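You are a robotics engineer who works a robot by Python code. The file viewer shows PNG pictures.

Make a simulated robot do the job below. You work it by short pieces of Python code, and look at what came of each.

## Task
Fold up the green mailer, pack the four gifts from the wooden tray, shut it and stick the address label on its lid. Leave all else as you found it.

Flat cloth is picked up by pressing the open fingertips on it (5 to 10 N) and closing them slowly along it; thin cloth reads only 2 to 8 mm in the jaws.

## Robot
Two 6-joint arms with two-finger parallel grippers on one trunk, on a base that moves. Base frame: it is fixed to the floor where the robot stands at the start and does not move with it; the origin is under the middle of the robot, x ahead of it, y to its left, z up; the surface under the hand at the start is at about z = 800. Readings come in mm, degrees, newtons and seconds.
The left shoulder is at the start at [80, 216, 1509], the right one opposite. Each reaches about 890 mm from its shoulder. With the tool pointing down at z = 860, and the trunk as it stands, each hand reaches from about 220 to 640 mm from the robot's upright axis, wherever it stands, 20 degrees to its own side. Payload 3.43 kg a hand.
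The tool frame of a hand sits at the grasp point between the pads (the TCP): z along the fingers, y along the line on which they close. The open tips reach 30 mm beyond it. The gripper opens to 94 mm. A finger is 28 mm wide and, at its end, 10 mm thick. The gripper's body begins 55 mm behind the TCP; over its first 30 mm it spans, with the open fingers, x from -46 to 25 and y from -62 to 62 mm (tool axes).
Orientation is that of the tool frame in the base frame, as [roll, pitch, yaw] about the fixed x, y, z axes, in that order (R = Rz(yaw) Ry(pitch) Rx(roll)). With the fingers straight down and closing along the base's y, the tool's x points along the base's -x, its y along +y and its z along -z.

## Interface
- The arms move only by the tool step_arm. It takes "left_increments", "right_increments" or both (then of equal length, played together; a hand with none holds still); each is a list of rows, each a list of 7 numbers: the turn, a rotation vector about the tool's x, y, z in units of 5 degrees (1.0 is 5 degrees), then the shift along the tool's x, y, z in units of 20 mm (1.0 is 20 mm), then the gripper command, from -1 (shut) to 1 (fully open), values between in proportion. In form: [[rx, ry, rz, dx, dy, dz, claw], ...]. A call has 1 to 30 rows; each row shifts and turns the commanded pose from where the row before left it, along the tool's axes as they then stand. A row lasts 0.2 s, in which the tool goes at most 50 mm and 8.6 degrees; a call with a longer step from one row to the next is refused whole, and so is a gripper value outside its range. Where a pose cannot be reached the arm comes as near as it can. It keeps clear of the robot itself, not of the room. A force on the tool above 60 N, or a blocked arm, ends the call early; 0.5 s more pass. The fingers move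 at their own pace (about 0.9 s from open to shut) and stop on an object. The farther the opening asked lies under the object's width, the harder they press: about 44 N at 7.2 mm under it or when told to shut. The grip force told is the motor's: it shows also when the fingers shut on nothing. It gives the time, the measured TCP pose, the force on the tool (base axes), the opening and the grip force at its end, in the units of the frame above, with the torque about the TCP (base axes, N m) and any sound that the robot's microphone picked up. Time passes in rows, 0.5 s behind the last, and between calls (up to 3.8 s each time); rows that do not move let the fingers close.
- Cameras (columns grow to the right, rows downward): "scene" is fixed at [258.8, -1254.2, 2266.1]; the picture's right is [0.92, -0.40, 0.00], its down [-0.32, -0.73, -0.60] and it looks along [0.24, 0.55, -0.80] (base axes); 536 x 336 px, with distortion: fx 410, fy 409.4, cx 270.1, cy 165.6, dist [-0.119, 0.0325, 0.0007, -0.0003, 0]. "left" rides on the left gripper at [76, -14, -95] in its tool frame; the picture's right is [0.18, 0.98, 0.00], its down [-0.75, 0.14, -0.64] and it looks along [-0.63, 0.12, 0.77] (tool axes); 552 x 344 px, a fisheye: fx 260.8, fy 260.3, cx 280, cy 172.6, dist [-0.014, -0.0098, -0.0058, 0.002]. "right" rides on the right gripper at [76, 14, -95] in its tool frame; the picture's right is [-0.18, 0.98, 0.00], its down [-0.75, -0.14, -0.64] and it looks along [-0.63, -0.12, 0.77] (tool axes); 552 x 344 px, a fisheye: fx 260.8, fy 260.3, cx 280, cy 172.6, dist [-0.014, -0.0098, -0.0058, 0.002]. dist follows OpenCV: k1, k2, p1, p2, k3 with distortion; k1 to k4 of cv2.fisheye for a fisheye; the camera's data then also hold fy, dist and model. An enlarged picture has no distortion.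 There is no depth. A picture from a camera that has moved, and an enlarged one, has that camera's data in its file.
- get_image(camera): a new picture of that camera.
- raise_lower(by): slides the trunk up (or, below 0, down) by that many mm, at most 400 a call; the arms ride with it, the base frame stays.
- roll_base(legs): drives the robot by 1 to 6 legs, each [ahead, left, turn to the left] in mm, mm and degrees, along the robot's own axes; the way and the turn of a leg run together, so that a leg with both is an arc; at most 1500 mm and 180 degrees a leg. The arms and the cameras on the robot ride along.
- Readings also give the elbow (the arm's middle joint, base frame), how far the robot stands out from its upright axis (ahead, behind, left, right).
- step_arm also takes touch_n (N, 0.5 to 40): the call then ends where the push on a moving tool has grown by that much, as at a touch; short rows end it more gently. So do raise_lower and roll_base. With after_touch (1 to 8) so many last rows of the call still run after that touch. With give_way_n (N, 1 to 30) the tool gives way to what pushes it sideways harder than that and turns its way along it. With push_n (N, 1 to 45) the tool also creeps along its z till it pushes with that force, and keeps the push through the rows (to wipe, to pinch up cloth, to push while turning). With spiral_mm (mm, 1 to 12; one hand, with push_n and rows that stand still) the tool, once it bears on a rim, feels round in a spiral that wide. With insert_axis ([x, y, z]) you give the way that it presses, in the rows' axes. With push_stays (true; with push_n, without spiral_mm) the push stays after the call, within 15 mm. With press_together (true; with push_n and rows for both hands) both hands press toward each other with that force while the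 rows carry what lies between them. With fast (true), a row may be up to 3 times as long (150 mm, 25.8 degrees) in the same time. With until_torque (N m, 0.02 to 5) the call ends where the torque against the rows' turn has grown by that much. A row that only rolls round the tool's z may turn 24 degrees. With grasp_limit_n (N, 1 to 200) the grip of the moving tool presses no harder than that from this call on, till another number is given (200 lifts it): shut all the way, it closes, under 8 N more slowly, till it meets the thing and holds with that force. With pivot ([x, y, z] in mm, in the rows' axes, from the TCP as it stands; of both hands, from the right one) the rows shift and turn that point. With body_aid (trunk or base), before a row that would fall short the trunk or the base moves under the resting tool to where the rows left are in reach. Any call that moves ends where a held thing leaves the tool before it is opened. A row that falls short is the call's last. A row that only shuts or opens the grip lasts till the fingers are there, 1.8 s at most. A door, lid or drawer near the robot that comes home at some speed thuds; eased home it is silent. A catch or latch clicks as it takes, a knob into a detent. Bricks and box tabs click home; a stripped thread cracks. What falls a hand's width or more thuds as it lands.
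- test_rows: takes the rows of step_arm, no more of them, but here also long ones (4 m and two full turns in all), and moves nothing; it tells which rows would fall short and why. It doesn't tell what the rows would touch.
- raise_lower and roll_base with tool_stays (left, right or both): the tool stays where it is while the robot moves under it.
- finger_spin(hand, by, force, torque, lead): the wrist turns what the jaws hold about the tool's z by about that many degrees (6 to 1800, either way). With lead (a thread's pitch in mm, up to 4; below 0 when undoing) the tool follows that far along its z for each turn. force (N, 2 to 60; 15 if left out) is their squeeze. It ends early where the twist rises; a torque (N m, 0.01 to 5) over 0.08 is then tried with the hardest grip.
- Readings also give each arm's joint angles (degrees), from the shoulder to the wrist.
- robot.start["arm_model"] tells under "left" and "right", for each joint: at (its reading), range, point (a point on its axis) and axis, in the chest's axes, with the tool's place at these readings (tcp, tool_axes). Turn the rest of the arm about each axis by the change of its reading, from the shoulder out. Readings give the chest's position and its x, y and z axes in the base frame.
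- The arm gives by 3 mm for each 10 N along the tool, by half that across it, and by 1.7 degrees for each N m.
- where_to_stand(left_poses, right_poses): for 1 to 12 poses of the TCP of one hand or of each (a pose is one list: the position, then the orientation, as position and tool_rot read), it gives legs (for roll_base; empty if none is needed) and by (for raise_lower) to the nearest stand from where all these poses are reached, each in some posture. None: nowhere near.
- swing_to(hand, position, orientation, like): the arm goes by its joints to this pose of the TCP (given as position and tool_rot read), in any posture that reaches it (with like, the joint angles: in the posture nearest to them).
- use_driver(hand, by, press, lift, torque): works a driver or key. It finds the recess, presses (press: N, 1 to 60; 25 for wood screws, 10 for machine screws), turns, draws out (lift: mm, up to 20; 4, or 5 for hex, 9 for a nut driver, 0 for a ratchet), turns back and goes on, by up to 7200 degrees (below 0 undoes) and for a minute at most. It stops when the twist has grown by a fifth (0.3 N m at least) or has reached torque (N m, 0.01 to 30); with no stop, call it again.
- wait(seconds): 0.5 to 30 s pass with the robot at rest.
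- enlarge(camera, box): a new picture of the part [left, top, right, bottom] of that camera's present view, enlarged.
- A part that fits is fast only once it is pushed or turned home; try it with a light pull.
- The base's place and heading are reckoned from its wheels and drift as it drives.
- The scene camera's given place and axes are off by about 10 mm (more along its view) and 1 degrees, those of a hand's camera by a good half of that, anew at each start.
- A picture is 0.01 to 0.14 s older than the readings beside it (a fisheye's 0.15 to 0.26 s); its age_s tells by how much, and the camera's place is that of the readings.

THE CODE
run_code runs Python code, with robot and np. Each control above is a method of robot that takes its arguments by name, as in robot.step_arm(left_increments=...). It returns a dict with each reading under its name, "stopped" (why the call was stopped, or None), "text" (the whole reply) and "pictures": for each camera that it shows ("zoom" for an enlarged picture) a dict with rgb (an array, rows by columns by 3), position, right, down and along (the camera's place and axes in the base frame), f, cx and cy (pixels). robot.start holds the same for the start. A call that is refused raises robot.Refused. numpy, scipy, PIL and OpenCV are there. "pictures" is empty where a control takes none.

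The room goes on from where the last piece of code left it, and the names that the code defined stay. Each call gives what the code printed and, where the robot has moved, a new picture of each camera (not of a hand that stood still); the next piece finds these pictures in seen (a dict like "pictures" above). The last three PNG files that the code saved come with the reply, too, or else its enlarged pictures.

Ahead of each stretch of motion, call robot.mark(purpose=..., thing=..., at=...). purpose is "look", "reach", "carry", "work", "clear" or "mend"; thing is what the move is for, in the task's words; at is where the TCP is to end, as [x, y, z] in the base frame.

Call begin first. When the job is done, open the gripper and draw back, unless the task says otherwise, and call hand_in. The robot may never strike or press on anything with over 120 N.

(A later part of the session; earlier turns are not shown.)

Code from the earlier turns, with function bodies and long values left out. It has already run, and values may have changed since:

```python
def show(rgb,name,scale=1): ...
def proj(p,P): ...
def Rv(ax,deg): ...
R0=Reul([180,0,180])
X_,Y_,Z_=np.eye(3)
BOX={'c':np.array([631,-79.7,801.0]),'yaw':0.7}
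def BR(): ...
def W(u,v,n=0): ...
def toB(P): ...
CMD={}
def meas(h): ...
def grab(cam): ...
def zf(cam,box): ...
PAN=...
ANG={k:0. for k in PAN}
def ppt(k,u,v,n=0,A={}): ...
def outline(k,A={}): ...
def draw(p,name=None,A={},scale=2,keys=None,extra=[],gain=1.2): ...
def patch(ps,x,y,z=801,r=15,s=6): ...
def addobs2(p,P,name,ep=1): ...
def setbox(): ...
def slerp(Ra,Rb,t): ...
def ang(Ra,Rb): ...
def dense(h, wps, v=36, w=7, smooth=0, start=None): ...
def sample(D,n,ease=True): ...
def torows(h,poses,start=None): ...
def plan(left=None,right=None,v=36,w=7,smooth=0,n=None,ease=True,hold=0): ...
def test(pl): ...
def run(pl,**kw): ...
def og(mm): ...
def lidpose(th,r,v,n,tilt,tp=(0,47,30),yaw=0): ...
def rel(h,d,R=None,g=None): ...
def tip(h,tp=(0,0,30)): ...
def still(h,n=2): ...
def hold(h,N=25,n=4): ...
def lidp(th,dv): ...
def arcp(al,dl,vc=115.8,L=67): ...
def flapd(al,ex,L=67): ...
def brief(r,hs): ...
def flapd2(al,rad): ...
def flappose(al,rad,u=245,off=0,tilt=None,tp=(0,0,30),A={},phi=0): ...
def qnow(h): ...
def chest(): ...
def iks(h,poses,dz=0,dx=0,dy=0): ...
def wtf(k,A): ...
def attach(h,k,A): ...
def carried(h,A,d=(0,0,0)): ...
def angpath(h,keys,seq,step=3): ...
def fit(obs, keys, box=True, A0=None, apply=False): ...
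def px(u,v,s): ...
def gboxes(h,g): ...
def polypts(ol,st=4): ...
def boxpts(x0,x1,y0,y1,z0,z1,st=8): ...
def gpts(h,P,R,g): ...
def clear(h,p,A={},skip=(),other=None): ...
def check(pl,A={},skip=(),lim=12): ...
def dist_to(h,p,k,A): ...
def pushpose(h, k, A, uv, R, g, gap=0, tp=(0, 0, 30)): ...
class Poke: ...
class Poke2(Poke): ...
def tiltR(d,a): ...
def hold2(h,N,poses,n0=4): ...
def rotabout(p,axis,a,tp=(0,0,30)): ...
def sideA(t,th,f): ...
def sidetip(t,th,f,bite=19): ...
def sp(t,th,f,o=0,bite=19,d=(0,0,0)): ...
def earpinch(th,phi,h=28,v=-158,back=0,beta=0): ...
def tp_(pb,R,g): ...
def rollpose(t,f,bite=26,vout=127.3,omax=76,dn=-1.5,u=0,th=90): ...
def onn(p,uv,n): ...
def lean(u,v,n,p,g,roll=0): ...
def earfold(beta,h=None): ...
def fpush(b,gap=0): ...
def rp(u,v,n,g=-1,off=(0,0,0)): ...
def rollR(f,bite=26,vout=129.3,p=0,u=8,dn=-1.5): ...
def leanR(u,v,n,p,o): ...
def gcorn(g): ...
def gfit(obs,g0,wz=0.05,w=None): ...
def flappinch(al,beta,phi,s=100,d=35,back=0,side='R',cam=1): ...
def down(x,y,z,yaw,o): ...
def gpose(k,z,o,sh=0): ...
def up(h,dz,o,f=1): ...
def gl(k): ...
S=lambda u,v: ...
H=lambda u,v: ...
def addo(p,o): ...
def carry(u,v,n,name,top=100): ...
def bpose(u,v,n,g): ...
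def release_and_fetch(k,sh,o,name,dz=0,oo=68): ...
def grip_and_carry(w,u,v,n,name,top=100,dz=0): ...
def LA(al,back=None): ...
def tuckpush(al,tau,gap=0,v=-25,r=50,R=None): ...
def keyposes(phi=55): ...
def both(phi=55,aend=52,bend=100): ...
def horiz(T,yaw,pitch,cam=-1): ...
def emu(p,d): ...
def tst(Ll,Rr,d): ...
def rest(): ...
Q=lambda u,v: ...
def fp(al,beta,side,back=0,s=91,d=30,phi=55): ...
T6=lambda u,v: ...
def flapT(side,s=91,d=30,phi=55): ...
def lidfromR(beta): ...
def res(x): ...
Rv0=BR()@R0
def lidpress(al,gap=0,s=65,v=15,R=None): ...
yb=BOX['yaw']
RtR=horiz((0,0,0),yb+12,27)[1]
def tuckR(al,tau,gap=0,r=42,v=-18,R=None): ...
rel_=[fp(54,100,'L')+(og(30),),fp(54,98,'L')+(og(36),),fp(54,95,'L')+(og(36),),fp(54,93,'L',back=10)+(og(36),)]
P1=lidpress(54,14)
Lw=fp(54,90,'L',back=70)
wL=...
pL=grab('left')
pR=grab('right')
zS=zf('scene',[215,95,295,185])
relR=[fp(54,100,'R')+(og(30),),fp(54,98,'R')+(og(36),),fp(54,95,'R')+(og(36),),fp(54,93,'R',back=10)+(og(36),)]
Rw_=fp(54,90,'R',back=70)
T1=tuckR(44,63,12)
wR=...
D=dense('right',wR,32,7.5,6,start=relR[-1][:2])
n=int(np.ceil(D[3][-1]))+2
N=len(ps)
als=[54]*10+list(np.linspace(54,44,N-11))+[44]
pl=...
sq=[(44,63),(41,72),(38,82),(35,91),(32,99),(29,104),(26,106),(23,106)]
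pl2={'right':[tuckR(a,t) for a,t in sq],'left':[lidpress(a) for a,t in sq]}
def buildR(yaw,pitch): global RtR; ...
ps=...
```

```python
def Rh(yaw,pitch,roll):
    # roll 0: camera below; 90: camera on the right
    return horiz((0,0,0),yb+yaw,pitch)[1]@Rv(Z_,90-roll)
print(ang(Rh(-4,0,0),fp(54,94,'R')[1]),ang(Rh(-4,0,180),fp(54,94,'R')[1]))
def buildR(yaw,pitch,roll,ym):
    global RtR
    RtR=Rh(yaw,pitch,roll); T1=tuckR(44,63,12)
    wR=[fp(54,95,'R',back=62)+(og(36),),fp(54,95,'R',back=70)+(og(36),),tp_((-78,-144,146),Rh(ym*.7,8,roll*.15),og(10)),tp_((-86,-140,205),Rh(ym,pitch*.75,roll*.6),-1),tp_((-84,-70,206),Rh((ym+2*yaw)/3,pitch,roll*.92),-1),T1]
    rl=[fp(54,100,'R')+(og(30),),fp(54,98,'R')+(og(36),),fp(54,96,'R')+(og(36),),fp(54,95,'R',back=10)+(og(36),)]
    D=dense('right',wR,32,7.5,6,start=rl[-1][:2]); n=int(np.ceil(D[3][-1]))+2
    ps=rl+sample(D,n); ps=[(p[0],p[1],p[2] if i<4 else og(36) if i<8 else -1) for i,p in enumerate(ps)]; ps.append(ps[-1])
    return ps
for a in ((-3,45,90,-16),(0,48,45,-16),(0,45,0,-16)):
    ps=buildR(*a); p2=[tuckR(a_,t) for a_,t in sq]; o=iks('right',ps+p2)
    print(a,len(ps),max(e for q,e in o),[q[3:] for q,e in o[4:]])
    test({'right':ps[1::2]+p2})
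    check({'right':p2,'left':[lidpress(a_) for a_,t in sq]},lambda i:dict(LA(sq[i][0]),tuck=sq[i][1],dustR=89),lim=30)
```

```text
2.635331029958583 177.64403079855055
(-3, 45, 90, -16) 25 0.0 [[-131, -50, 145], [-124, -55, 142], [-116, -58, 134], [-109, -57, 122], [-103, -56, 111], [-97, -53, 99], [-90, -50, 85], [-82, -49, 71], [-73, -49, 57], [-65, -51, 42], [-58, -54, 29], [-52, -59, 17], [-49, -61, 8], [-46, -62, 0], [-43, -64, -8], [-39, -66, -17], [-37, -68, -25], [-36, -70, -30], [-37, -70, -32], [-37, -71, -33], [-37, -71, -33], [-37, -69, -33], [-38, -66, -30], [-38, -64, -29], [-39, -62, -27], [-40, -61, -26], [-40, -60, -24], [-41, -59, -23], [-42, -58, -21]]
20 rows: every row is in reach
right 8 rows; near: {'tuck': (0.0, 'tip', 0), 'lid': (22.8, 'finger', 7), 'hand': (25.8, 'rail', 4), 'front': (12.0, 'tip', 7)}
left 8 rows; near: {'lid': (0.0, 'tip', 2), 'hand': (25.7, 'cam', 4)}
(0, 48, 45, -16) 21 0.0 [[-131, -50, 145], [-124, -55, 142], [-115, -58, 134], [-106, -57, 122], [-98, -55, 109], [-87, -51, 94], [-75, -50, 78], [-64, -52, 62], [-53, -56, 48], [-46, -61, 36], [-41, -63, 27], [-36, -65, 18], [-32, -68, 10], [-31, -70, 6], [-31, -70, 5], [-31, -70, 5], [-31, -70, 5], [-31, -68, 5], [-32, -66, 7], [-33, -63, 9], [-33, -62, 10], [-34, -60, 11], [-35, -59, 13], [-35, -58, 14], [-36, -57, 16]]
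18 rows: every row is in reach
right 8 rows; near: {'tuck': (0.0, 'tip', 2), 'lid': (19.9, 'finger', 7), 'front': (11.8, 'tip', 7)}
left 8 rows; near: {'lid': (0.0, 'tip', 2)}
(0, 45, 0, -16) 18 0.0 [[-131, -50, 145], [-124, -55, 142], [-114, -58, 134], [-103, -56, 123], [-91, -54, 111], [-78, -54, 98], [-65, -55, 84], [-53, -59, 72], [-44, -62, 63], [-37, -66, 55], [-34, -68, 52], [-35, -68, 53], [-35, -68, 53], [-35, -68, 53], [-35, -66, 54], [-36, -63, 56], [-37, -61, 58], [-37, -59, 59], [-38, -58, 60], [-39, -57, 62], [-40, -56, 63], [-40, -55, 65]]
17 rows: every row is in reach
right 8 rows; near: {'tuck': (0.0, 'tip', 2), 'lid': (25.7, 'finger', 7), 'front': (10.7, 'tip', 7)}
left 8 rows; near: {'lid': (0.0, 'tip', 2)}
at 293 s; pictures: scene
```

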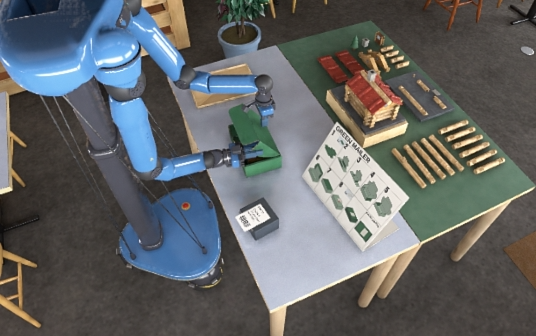

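```python
ps=buildR(0,45,0,-16); N=len(ps)
def lp(a,ex=1.5,s=65,v=15):
    p=lidpress(a,s=s,v=v); return (p[0]+ex*wtf('lid',LA(a))[0][:,2],p[1],p[2])
als=[54]*8+list(np.linspace(53,44,N-9))+[44]
pl={'right':ps,'left':[lidpress(54,2),lidpress(54,0)]+[lp(a) for a in als[2:]]}
check({h:p[2:] for h,p in pl.items()},lambda i:dict(LA(als[i+2]),dustR=89),lim=25); test(pl)
robot.mark(purpose='reach',thing='tuck flap of the green mailer',at=ps[-1][0].round().tolist())
r=run(pl)
ANG['dustR']=89; ANG.update(LA(44))
pL=grab('left'); pR=grab('right')
draw(pL,'l.png',{},2); draw(pR,'r.png',{},2)
zS=zf('scene',[215,95,295,185]); draw(zS,'z1.png',{},2,gain=1.3)
```

```text
right 16 rows; near: {'dustR': (6.5, 'finger', 0), 'tuck': (12.1, 'tip', 14), 'front': (16.7, 'cam', 0), 'lid': (19.1, 'tip', 0)}
left 16 rows; near: {'lid': (-1.1, 'tip', 8)}
18 rows: every row is in reach
t 297.1 stopped: None []
   left P [ 694.6 -111.2  962.3] c-m [-0.8 -1.4 -0.6] 0.2 F [2.4, 0.1, 1.1] T [0.02, -0.03, -0.01] open 0.2 34.8 q [-22, 18, 0, 78, 0, -96, 29]
   right P [ 549.6 -136.2 1015.4] c-m [ 0.9 -0.8  0.2] 0.2 F [-2.8, 0.3, 0.7] T [0.03, 0.03, 0.04] open 0.0 33.5 q [-51, -18, 0, 118, -32, -67, 48]
at 297 s; pictures: scene, right, left, l.png, r.png, z1.png
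```

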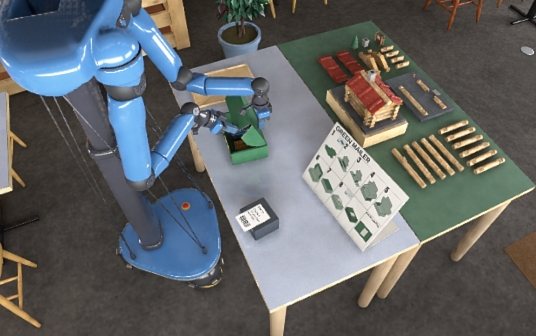

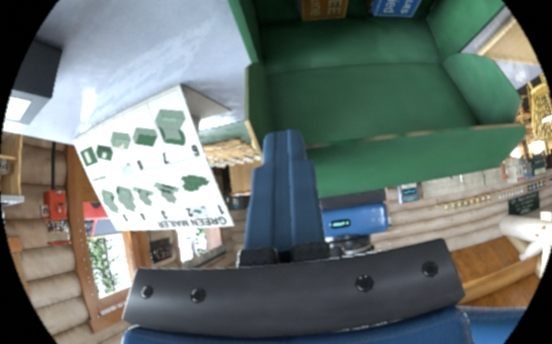

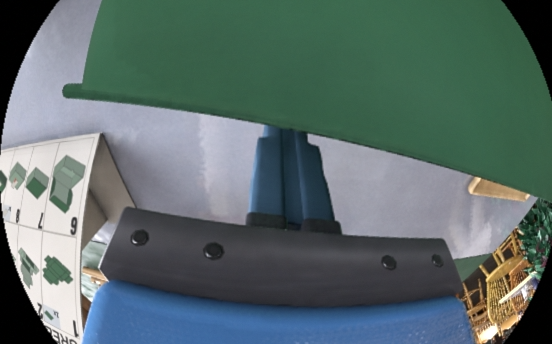

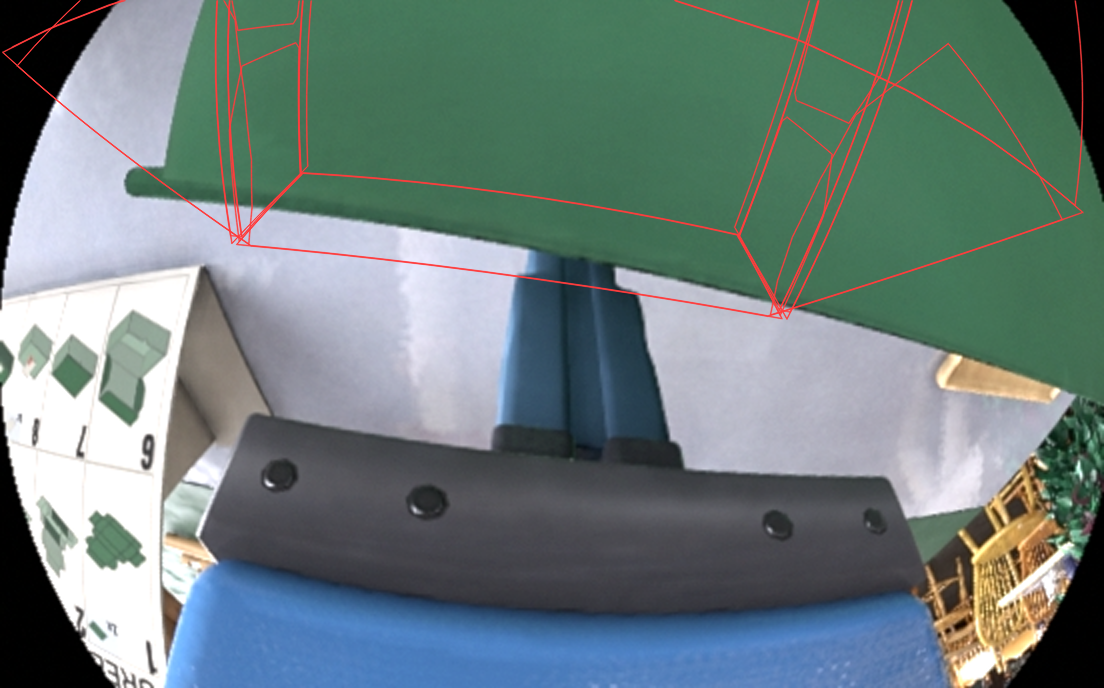

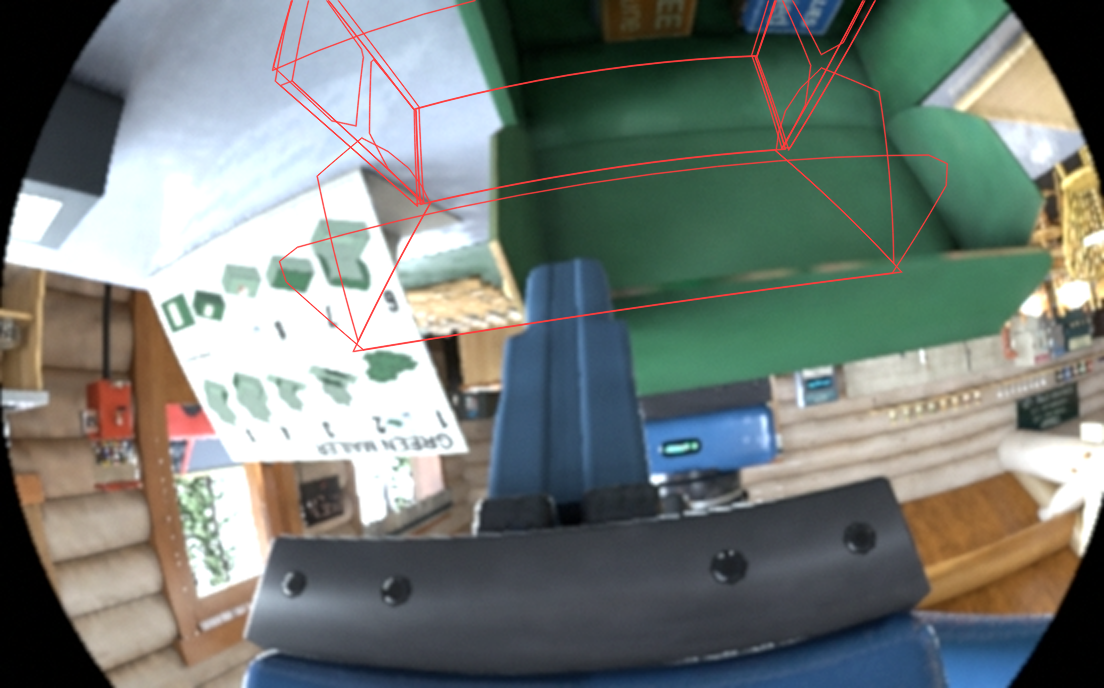

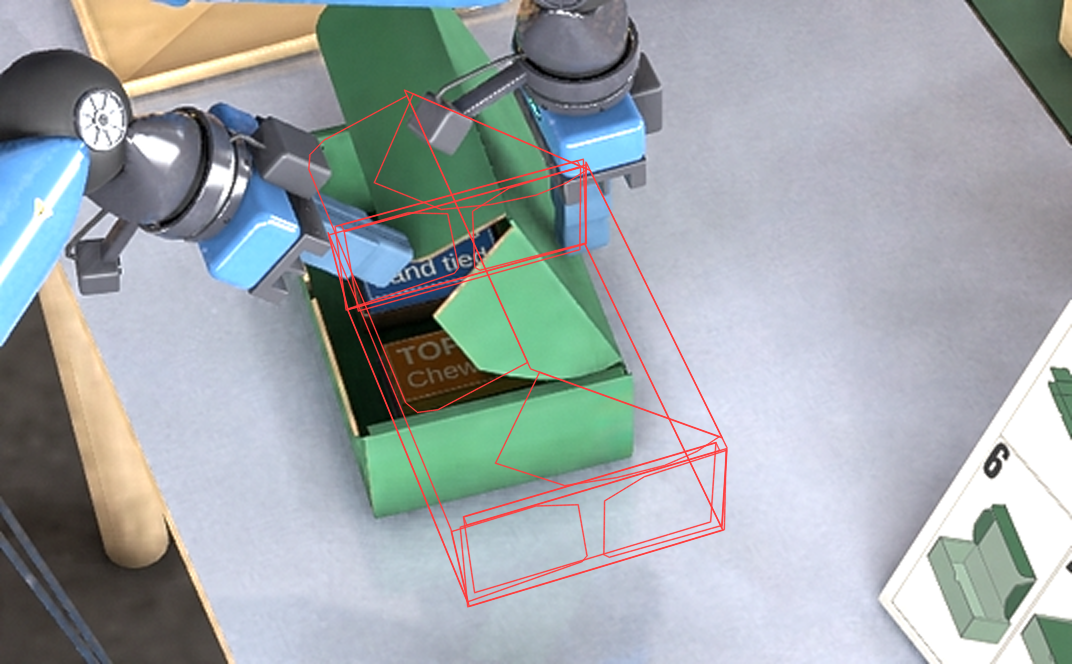

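```python
zS=zf('scene',[220,88,280,168]); show(np.clip(zS['rgb']*1.3,0,255).astype(np.uint8),'z1.png',2.2)
z0=zf('right',[225,30,295,150]); show(np.clip(z0['rgb']*1.6,0,255).astype(np.uint8),'z2.png',1.8)
z1=zf('right',[425,20,535,150]); show(np.clip(z1['rgb']*1.4,0,255).astype(np.uint8),'z3.png',1.8)
```

```text
at 297 s; pictures: z1.png, z2.png, z3.png
```

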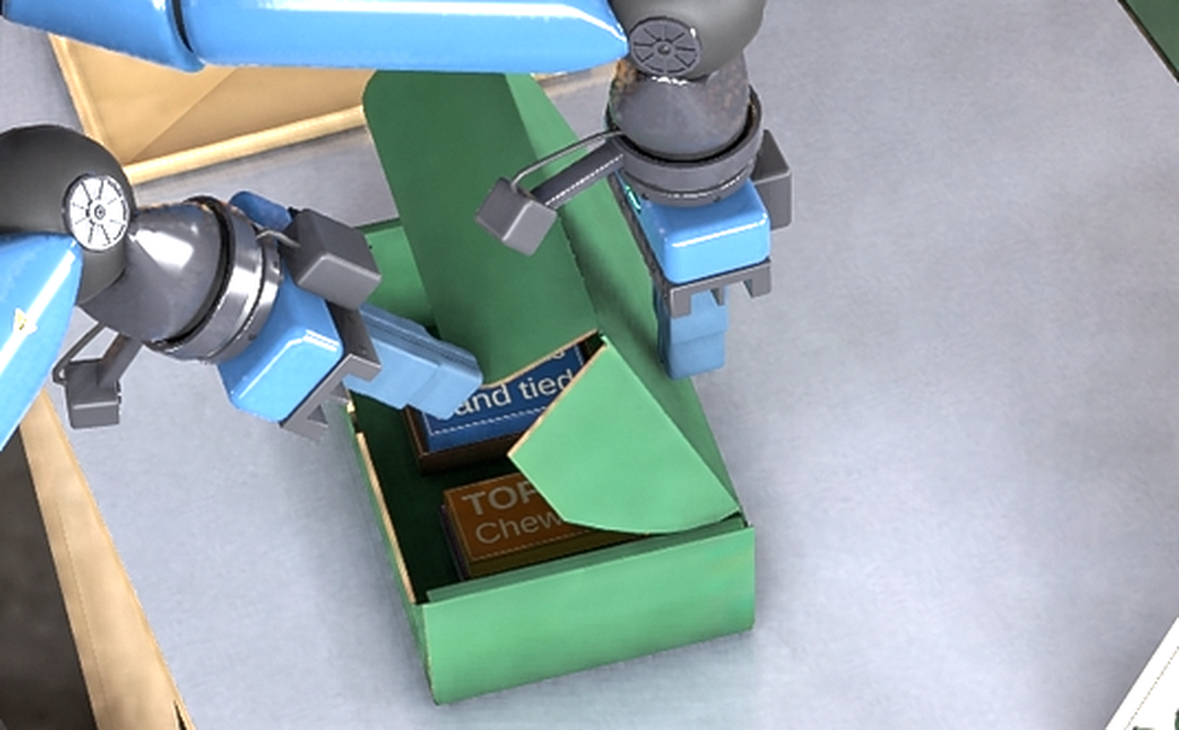

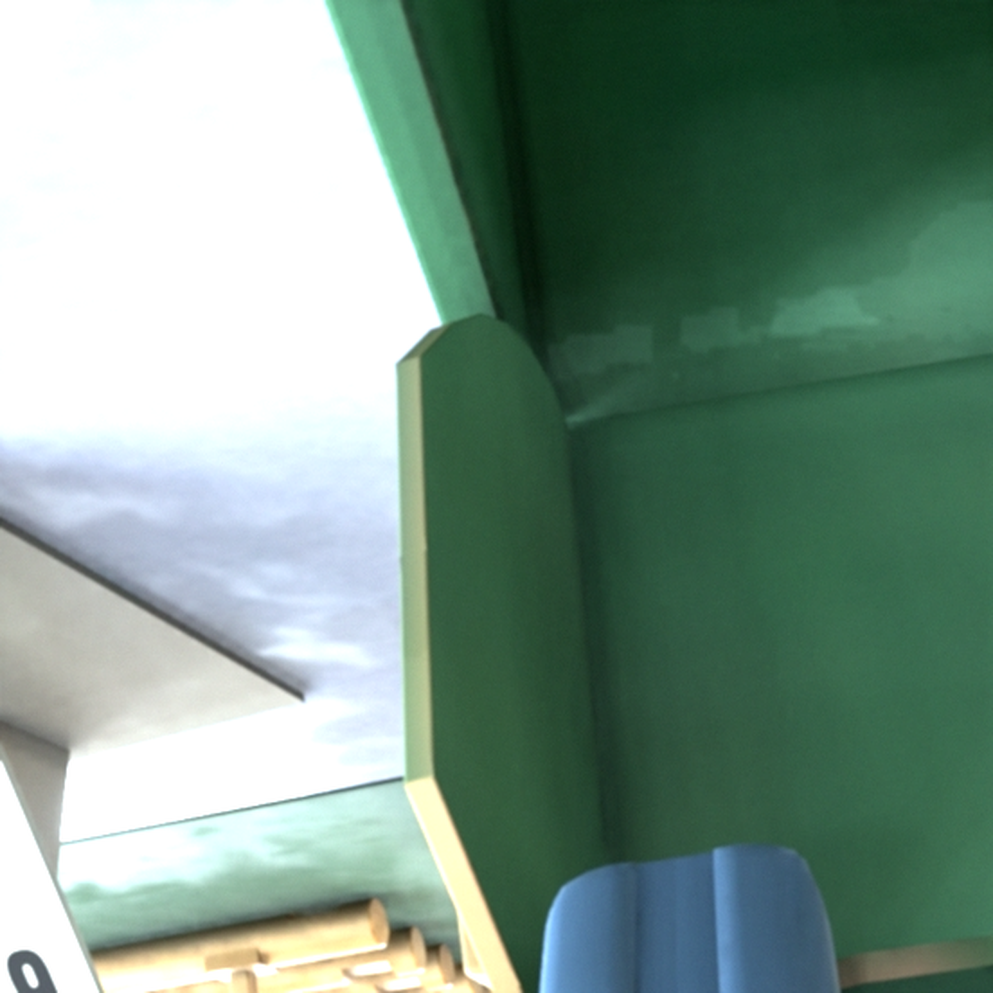

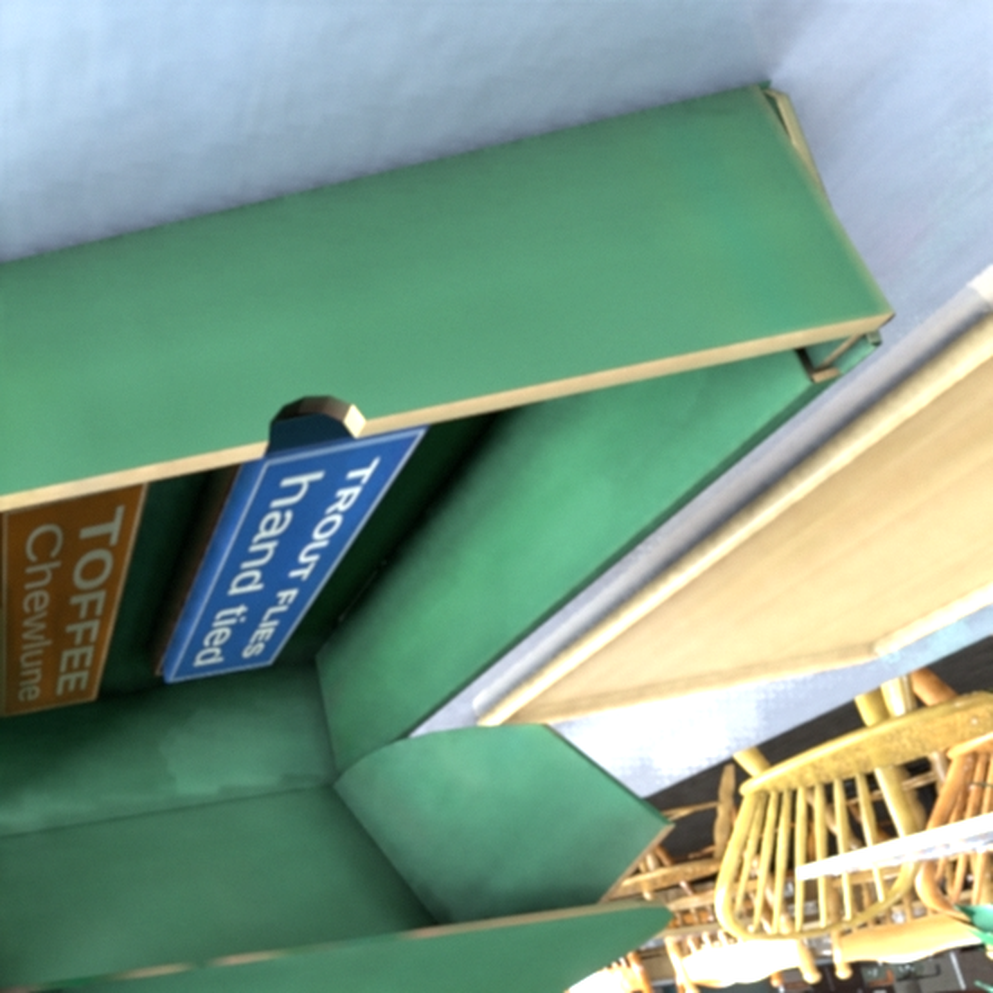

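```python
E=lambda u,v:px(u,v,1.8)
obs=[(zS,S(437,703),'floor',(-81,-125,-2)),(zS,S(753,628),'floor',(81,-125,-2)),(zS,S(755,527),'outR',(81,-201.6,-2)),(zS,S(417,601),'front',(-156.2,-122,-1.2)),(zS,S(509,455),'dustR',(282.3,-181.9,-1.2)),(zS,S(604,338),'lid',(314,-114.3,-1.2)),(zS,S(566,520),'dustR',(226.6,-181.9,-1.2)),
(z0,E(420,780),'dustR',(282.3,-181.9,-1.2)),(z0,E(412,552),'dustR',(226.6,-181.9,-1.2)),(z0,E(410,362),'dustR',(198.8,-165,-1.2)),(z0,E(568,428),'lid',(158,-113,0)),
(z1,E(893,316),'front',(-156.2,123,-2.5)),(z1,E(762,86),'floor',(-81,123,-2)),(z1,E(335,785),'lid',(158,113,0)),(z1,E(672,825),'dustL',(282.3,181.9,-1.2)),(z1,E(547,725),'dustL',(226.6,181.9,-1.2)),(z1,E(315,437),'front',(-156.2,0,-1.2)),
(pL,H(128,182),'lid',(314,-114.3,-1.2)),(z1,E(660,905),'tuck',(384.7,94.4,-1.2))]
BOX['c']=BOX['c']+[-30,70,0]
A=fit(obs,['front','back','lid','dustL','dustR','tuck'],A0=LA(62),apply=True)
BK=ANG['back']; AL=180-BK-ANG['lid']; print(AL,toB(tip('left')),toB(tip('right')))
for sd,sg in(('R',-1),('L',1)): print(sd,[toB(ppt('dust'+sd,a,sg*b,-2.5)).round(1).tolist() for a,b in((164,129.2),(175.9,146.1),(198.8,165),(226.6,181.9),(282.3,181.9))])
print(clear('left',meas('left'))[:3],clear('right',meas('right'))[:3])
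draw(zS,'z1.png',{},2,gain=1.3); draw(z0,'z2.png',{},1.6,gain=1.5); draw(z1,'z3.png',{},1.6,gain=1.3)
```

```text
box [630.1 -43.7 802.5] -6.11 angles {'front': 87.4, 'back': 92.3, 'lid': 20.4, 'dustL': 86.5, 'dustR': 80.7, 'tuck': 94.5} res [ 1.2  1.5  2.4  1.2  1.2  4.   1.7  5.  14.7  2.9  2.7  0.4  2.2  1.3
  1.9  1.3  1.7  2.   0.5]
67.29271556254012 [ 71.30560009 -60.18838749 129.80004569] [-49.05022324 -99.63570068 191.64993433]
R [[60.8, -119.2, 77.8], [40.8, -121.9, 82.4], [14.8, -125.0, 96.3], [-11.3, -127.7, 115.5], [-32.8, -127.7, 166.9]]
L [[60.4, 117.7, 77.7], [40.3, 118.7, 82.1], [14.0, 119.9, 96.0], [-12.3, 120.9, 115.1], [-33.8, 120.9, 166.5]]
[(-0.0, 'lid', 'tip'), (20.0, 'tuck', 'cam'), (25.8, 'dustR', 'rail')] [(0.8, 'tuck', 'tip'), (30.4, 'dustR', 'tip'), (35.9, 'hand', 'finger')]
at 297 s; pictures: z1.png, z2.png, z3.png
```

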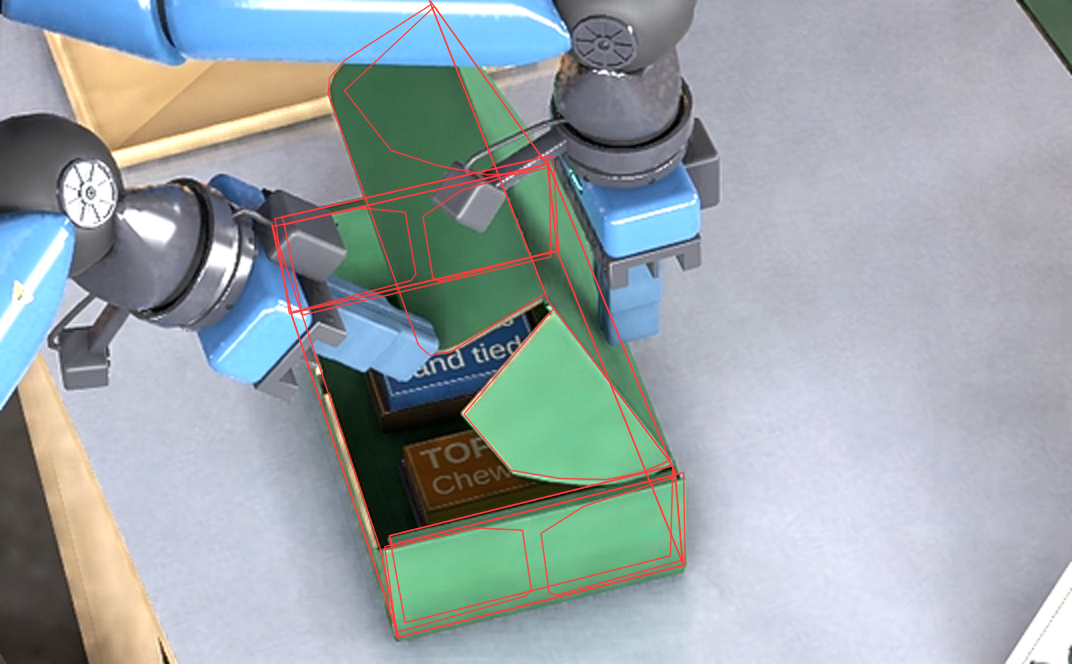

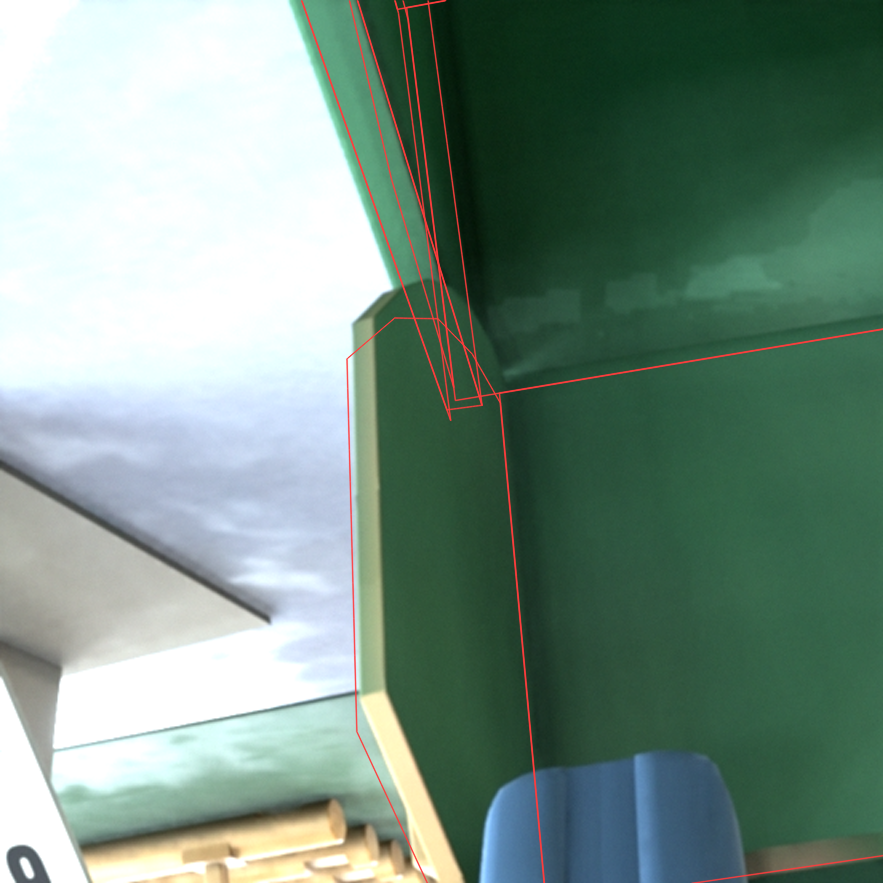

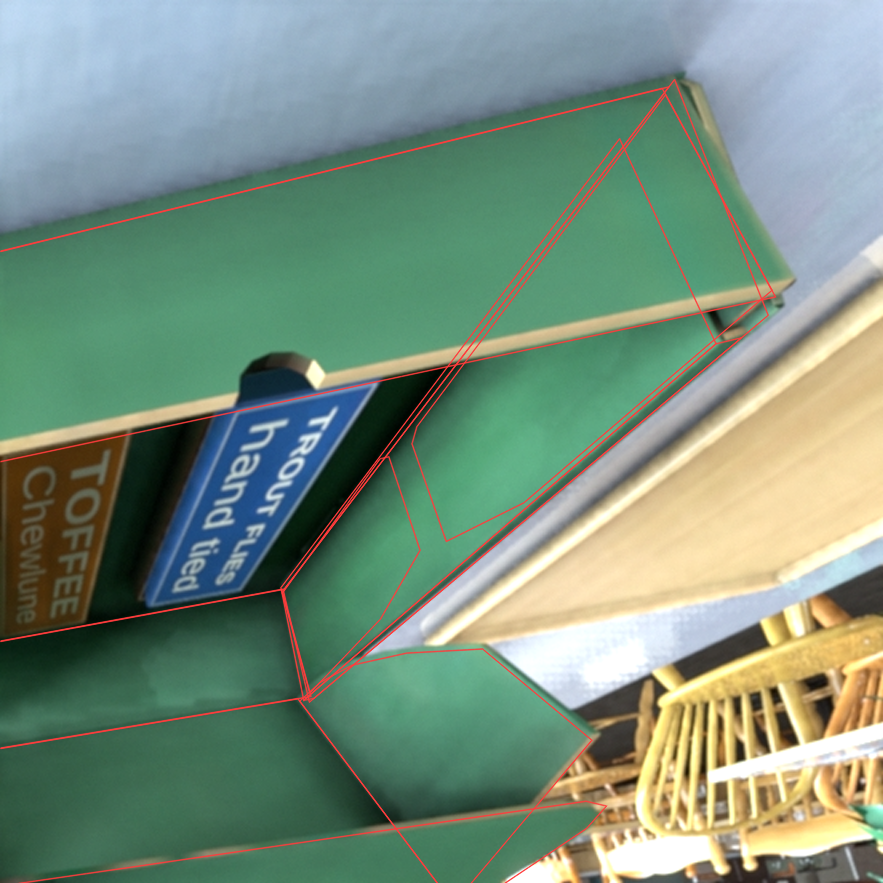

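```python
obs[8]=(z0,E(410,362),'dustR',(226.6,-181.9,-1.2)); obs[9]=(z0,E(440,327),'dustR',(198.8,-165,-1.2))
A=fit(obs,['front','back','lid','dustL','dustR','tuck'],apply=True)
BK=ANG['back']; AL=180-BK-ANG['lid']; print(AL,toB(tip('left')),toB(tip('right')))
for sd,sg in(('R',-1),('L',1)): print(sd,[toB(ppt('dust'+sd,a,sg*b,-2.5)).round(1).tolist() for a,b in((164,129.2),(175.9,146.1),(198.8,165))])
print(clear('left',meas('left'))[:3],clear('right',meas('right'))[:3])
draw(z0,'z2.png',{},1.6,gain=1.5)
z3=zf('scene',[258,138,276,152]); show(np.clip(z3['rgb']*1.3,0,255).astype(np.uint8),'z1.png',1.8)
z4=zf('right',[435,45,470,75]); show(np.clip(z4['rgb']*1.5,0,255).astype(np.uint8),'z3.png',1.6)
```

```text
box [630.3 -43.9 802.5] -6.23 angles {'front': 87.3, 'back': 91.5, 'lid': 22.4, 'dustL': 85.1, 'dustR': 83.2, 'tuck': 92.6} res [1.2 1.2 2.2 1.4 1.  2.9 2.8 1.1 2.2 2.5 3.2 0.3 2.3 2.5 0.3 0.3 1.7 0.8
 2. ]
66.10305151914902 [ 71.23991905 -59.85634201 129.80004569] [-49.03515726 -99.5491719  191.64993433]
R [[61.8, -118.5, 77.4], [41.6, -120.5, 81.5], [15.2, -122.8, 94.9]]
L [[61.6, 118.1, 77.4], [41.4, 119.5, 81.5], [14.9, 121.1, 94.8]]
[(0.3, 'lid', 'tip'), (20.9, 'tuck', 'cam'), (27.7, 'dustR', 'rail')] [(-0.5, 'tuck', 'tip'), (30.1, 'dustR', 'tip'), (35.9, 'hand', 'finger')]
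at 297 s; pictures: z2.png, z1.png, z3.png
```

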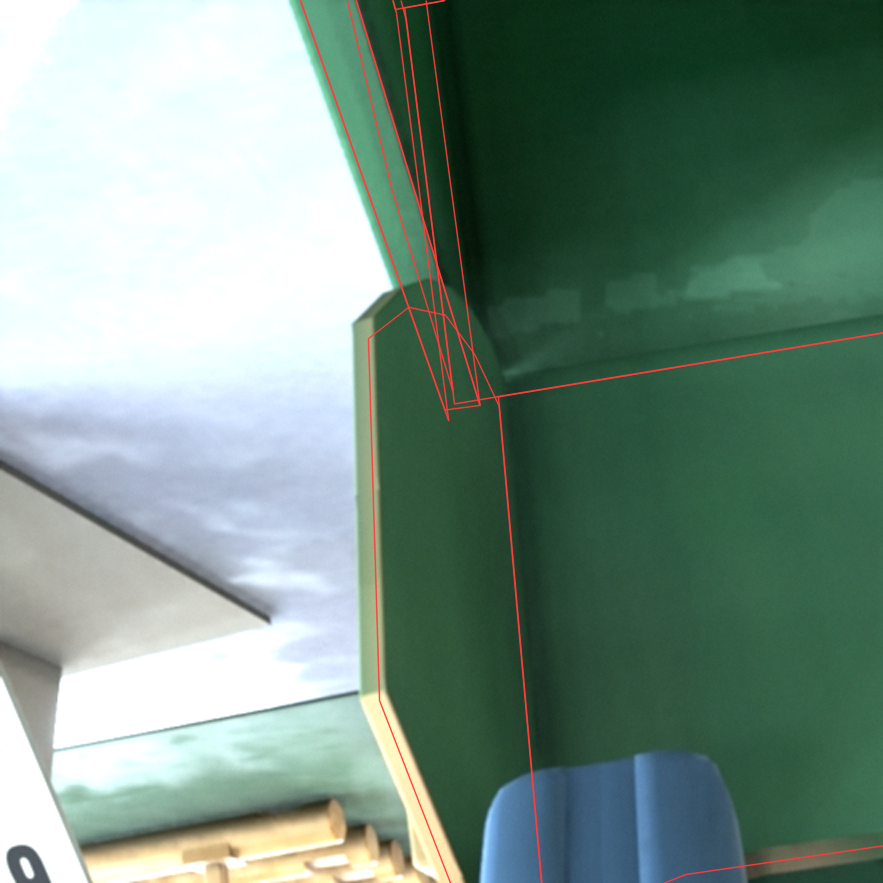

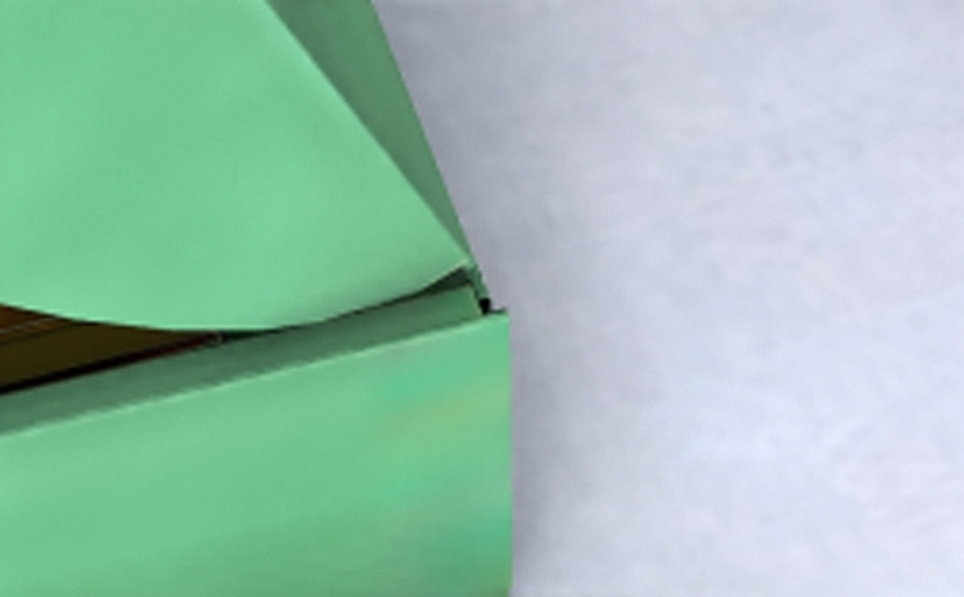

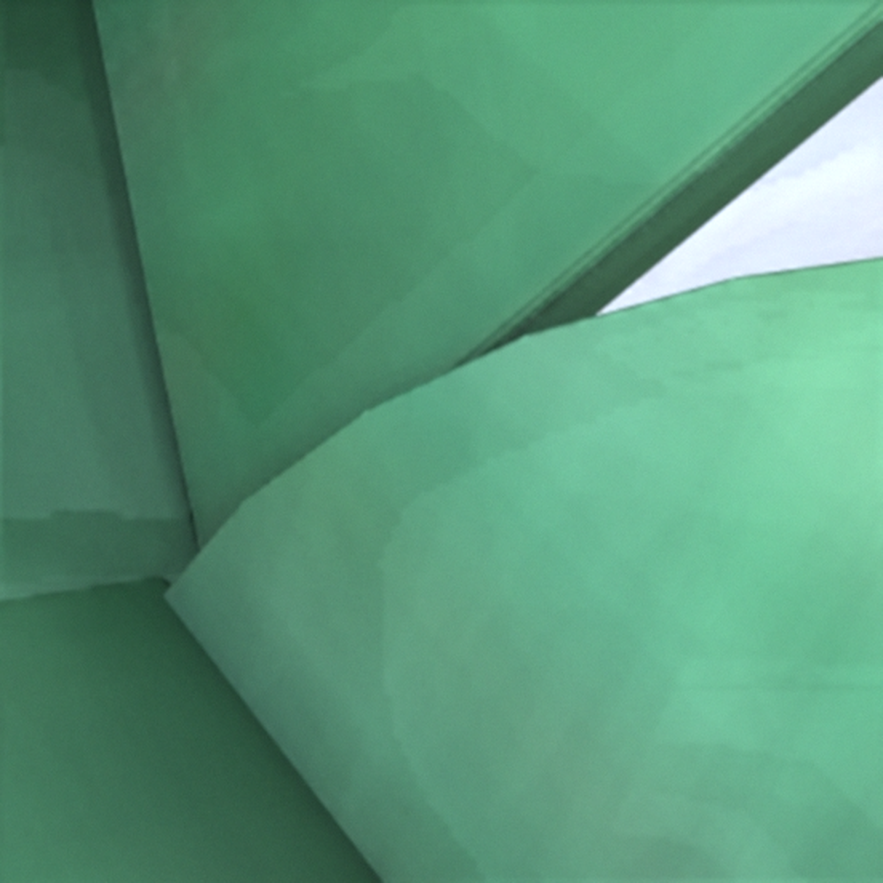

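```python
yb=BOX['yaw']; Rv0=BR()@R0; Rcur=CMD['right'][1]
def creaseR(al,gap=0,v=-25,R=None,s=146): 
    p=pushpose('right','lid',LA(al),(156.555+s,v),RtR if R is None else R,-1,max(gap,0))
    return (p[0]+[0,0,min(gap,0)],p[1],p[2])
RtR=Rh(6,42,0)
b=toB(tip('right')); C0=creaseR(AL,8); cb=toB(C0[0]+C0[1]@[0,0,30]); print(cb,ang(Rcur,RtR))
wR=[tp_((b[0]-4,b[1],b[2]+14),Rcur,-1),tp_((b[0]-6,b[1]+2,b[2]+36),Rcur,-1),tp_((b[0]-2,b[1]+10,b[2]+52),slerp(Rcur,RtR,.3),-1),tp_((cb[0]-12,-35,cb[2]+22),RtR,-1),C0]
pl=plan(right=wR,v=16,smooth=5,hold=1)
check(pl,dict(tuck=62),lim=30); print([toB(p[0]+p[1]@[0,0,30]).round().astype(int).tolist() for p in pl['right']])
als=[66,63,60,57,54,50,46,42,38,36]
p2=[creaseR(a,-2) for a in als]; print([toB(p[0]+p[1]@[0,0,30]).round().astype(int).tolist() for p in p2])
check({'right':p2},lambda i:dict(LA(als[i]),tuck=62),lim=30)
test({'right':pl['right'][::2]+p2+[tuckR(a,t,v=-25) for a,t in sq[2:]]})
```

```text
[ 50.02319385 -25.         223.79677314] 4.425055770463652
right 15 rows; near: {'tuck': (-6.7, 'tip', 1), 'hand': (-12.4, 'rail', 13), 'lid': (8.1, 'finger', 13)}
[[-50, -100, 199], [-54, -99, 213], [-55, -97, 227], [-52, -91, 240], [-41, -84, 244], [-29, -76, 244], [-16, -68, 244], [-4, -61, 245], [8, -53, 245], [21, -45, 245], [33, -38, 246], [42, -31, 238], [47, -27, 229], [50, -25, 224], [50, -25, 224]]
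[[41, -25, 218], [32, -25, 215], [24, -25, 212], [16, -25, 208], [9, -25, 205], [-1, -25, 199], [-10, -25, 192], [-19, -25, 185], [-26, -25, 178], [-30, -25, 174]]
right 10 rows; near: {'hand': (-14.9, 'rail', 0), 'lid': (-1.5, 'tip', 8), 'tuck': (-1.4, 'tip', 0)}
24 rows: right hand would fall short: row 4, 5, 6, 7, 8, 9, 10, 11, 12, 13, 14, 15, 16, 17, 18, 19, 20, 21, 22, 23, 24 (row 4: the arm would meet the other arm; short by 6.0 mm and 0.0 degrees; no clear posture reaches the last pose from here; it does with the base 0.0 mm ahead and 100.0 to the left; it does with the tool turned by [0.0, 15.0, 0.0] degrees about the base axes; with body_aid the robot looks for a place from which the rows are in reach)
at 297 s; pictures: scene
```

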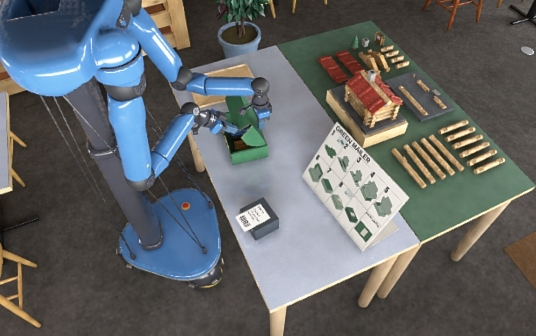

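```python
VR=-82
C0=creaseR(AL,7,v=VR,s=150); cb=toB(C0[0]+C0[1]@[0,0,30]); print(cb)
wR=[tp_((b[0]-4,b[1],b[2]+14),Rcur,-1),tp_((b[0]-7,b[1],b[2]+36),Rcur,-1),tp_((b[0]-3,b[1]+3,b[2]+52),slerp(Rcur,RtR,.3),-1),tp_((cb[0]-14,VR,cb[2]+22),RtR,-1),C0]
bl=toB(tip('left')); Lc=CMD['left'][1]; oL=CMD['left'][0]-meas('left')[0]
a=plan(right=wR,v=15,smooth=5,hold=1)['right']
l=plan(left=[addo(tp_((bl[0]+1.5,bl[1]+3,bl[2]+.6),Lc,-1),oL),addo(tp_((bl[0]+1.8,40,bl[2]+.6),Lc,-1),oL)],n=7)['left']; l+=[l[-1]]*(len(a)-len(l))
pl={'right':a,'left':l}
check(pl,dict(tuck=62),lim=35); print([toB(p[0]+p[1]@[0,0,30]).round().astype(int).tolist() for p in a])
p2=[creaseR(a_,-2,v=VR,s=150) for a_ in als]
check({'right':p2,'left':[l[-1]]*len(p2)},lambda i:dict(LA(als[i]),tuck=62),lim=35)
test({'right':a+p2,'left':l+[l[-1]]*len(p2)})
```

```text
[ 44.65957997 -82.         225.79533711]
right 14 rows; near: {'tuck': (-5.8, 'tip', 1), 'hand': (30.8, 'tip', 1), 'lid': (7.0, 'tip', 12), 'dustR': (20.6, 'finger', 12)}
left 14 rows; near: {'lid': (0.6, 'tip', 0), 'tuck': (17.5, 'cam', 0), 'dustR': (29.3, 'rail', 0), 'hand': (30.9, 'cam', 1), 'dustL': (32.6, 'rail', 6)}
[[-50, -100, 198], [-54, -100, 212], [-56, -100, 225], [-53, -97, 239], [-42, -95, 244], [-29, -92, 245], [-15, -90, 245], [-1, -88, 246], [12, -85, 247], [26, -83, 248], [36, -82, 240], [42, -82, 230], [45, -82, 226], [45, -82, 226]]
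right 10 rows; near: {'lid': (-1.5, 'tip', 1), 'tuck': (-1.2, 'tip', 0), 'dustR': (18.0, 'finger', 0), 'hand': (32.5, 'rail', 1)}
left 10 rows; near: {'lid': (0.9, 'tip', 0), 'tuck': (17.7, 'cam', 0), 'dustL': (32.8, 'rail', 0), 'hand': (32.6, 'cam', 2)}
24 rows: every row is in reach
at 297 s; pictures: scene
```

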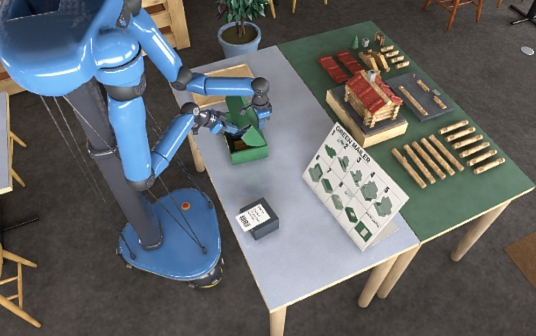

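```python
import inspect
ps=grab('scene'); pL=grab('left'); pR=grab('right')
uv=proj(ps,W(0,0,100)); print(uv)
u0,v0=uv.ravel()[:2]
zs=zf('scene',[int(u0-55),int(v0-40),int(u0+55),int(v0+35)])
draw(zs,'a.png',scale=2,keys=['lid','tuck','dustL','dustR','front'])
draw(pL,'b.png',scale=2,keys=['lid','tuck','dustL','dustR','front'])
draw(pR,'c.png',scale=2,keys=['lid','tuck','dustL','dustR','front'])
for h in ('left','right'):
    print(h,toB(tip(h)).round(1),[toB(p[0]+p[1]@[0,0,30]).round(0).tolist() for p in pl[h]])
print(als, VR)
print({k:v for k,v in PAN.items()})
```

```text
[241.93651816 125.5839448 ]
left [ 71.2 -59.9 129.8] [[72.0, -53.0, 130.0], [72.0, -35.0, 130.0], [72.0, -18.0, 130.0], [72.0, -0.0, 130.0], [72.0, 17.0, 130.0], [72.0, 31.0, 130.0], [72.0, 38.0, 130.0], [72.0, 38.0, 130.0], [72.0, 38.0, 130.0], [72.0, 38.0, 130.0], [72.0, 38.0, 130.0], [72.0, 38.0, 130.0], [72.0, 38.0, 130.0], [72.0, 38.0, 130.0]]
right [-49.  -99.5 191.6] [[-50.0, -100.0, 198.0], [-54.0, -100.0, 212.0], [-56.0, -100.0, 225.0], [-53.0, -97.0, 239.0], [-42.0, -95.0, 244.0], [-29.0, -92.0, 245.0], [-15.0, -90.0, 245.0], [-1.0, -88.0, 246.0], [12.0, -85.0, 247.0], [26.0, -83.0, 248.0], [36.0, -82.0, 240.0], [42.0, -82.0, 230.0], [45.0, -82.0, 226.0], [45.0, -82.0, 226.0]]
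[66, 63, 60, 57, 54, 50, 46, 42, 38, 36] -82
{'floor': (None, None, None, [(-80.017, -123.753), (80.017, -123.753), (80.017, 123.753), (-80.017, 123.753)]), 'front': ('floor', (-80.017, 0.0), (0, 1), [(-80.017, -122.0632), (-156.2568, -122.0632), (-156.2568, 122.0632), (-80.017, 122.0632)]), 'back': ('floor', (80.017, 0.0), (0, -1), [(80.017, -122.0632), (156.555, -122.0632), (156.555, 122.0632), (80.017, 122.0632)]), 'lid': ('back', (156.555, 0.0), (0, -1), [(156.555, -114.31), (314.104, -114.31), (314.104, 114.31), (156.555, 114.31)]), 'tuck': ('lid', (314.104, 0.0), (0, -1), [(314.104, -109.34), (369.768, -109.34), (380.702, -104.37), (384.678, -94.42999999999999), (384.678, 94.42999999999999), (380.702, 104.37), (369.768, 109.34), (314.104, 109.34)]), 'earFL': ('front', (0.0, 122.0632), (1, 0), [(-82.502, 122.0632), (-154.07, 122.0632), (-150.591, 172.956), (-138.166, 197.309), (-86.478, 197.309), (-82.502, 193.83)]), 'earBL': ('back', (0.0, 122.0632), (1, 0), [(82.502, 122.0632), (154.07, 122.0632), (150.591, 172.956), (138.166, 197.309), (86.478, 197.309), (82.502, 193.83)]), 'outL': ('floor', (0.0, 123.753), (1, 0), [(-81.011, 123.753), (81.011, 123.753), (81.011, 201.5832), (-81.011, 201.5832)]), 'ridgeL': ('outL', (0.0, 201.5832), (1, 0), [(-77.035, 201.5832), (77.035, 201.5832), (77.035, 207.746), (-77.035, 207.746)]), 'inL': ('ridgeL', (0.0, 207.746), (1, 0), [(-77.035, 207.746), (77.035, 207.746), (74.55, 282.793), (-74.55, 282.793)]), 'dustL': ('lid', (0.0, 114.31), (1, 0), [(159.04, 114.31), (307.146, 114.31), (282.296, 181.902), (226.632, 181.902), (198.8, 165.004), (175.938, 146.118), (164.01, 129.22)]), 'earFR': ('front', (0.0, -122.0632), (-1, 0), [(-82.502, -122.0632), (-154.07, -122.0632), (-150.591, -172.956), (-138.166, -197.309), (-86.478, -197.309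), (-82.502, -193.83)]), 'earBR': ('back', (0.0, -122.0632), (-1, 0), [(82.502, -122.0632), (154.07, -122.0632), (150.591, -172.956), (138.166, -197.309), (86.478, -197.309), (82.502, -193.83)]), 'outR': ('floor', (0.0, -123.753), (-1, 0), [(-81.011, -123.753), (81.011, -123.753), (81.011, -201.5832), (-81.011, -201.5832)]), 'ridgeR': ('outR', (0.0, -201.5832), (-1, 0), [(-77.035, -201.5832), (77.035, -201.5832), (77.035, -207.746), (-77.035, -207.746)]), 'inR': ('ridgeR', (0.0, -207.746), (-1, 0), [(-77.035, -207.746), (77.035, -207.746), (74.55, -282.793), (-74.55, -282.793)]), 'dustR': ('lid', (0.0, -114.31), (-1, 0), [(159.04, -114.31), (307.146, -114.31), (282.296, -181.902), (226.632, -181.902), (198.8, -165.004), (175.938, -146.118), (164.01, -129.22)])}
at 297 s; pictures: a.png, b.png, c.png
```

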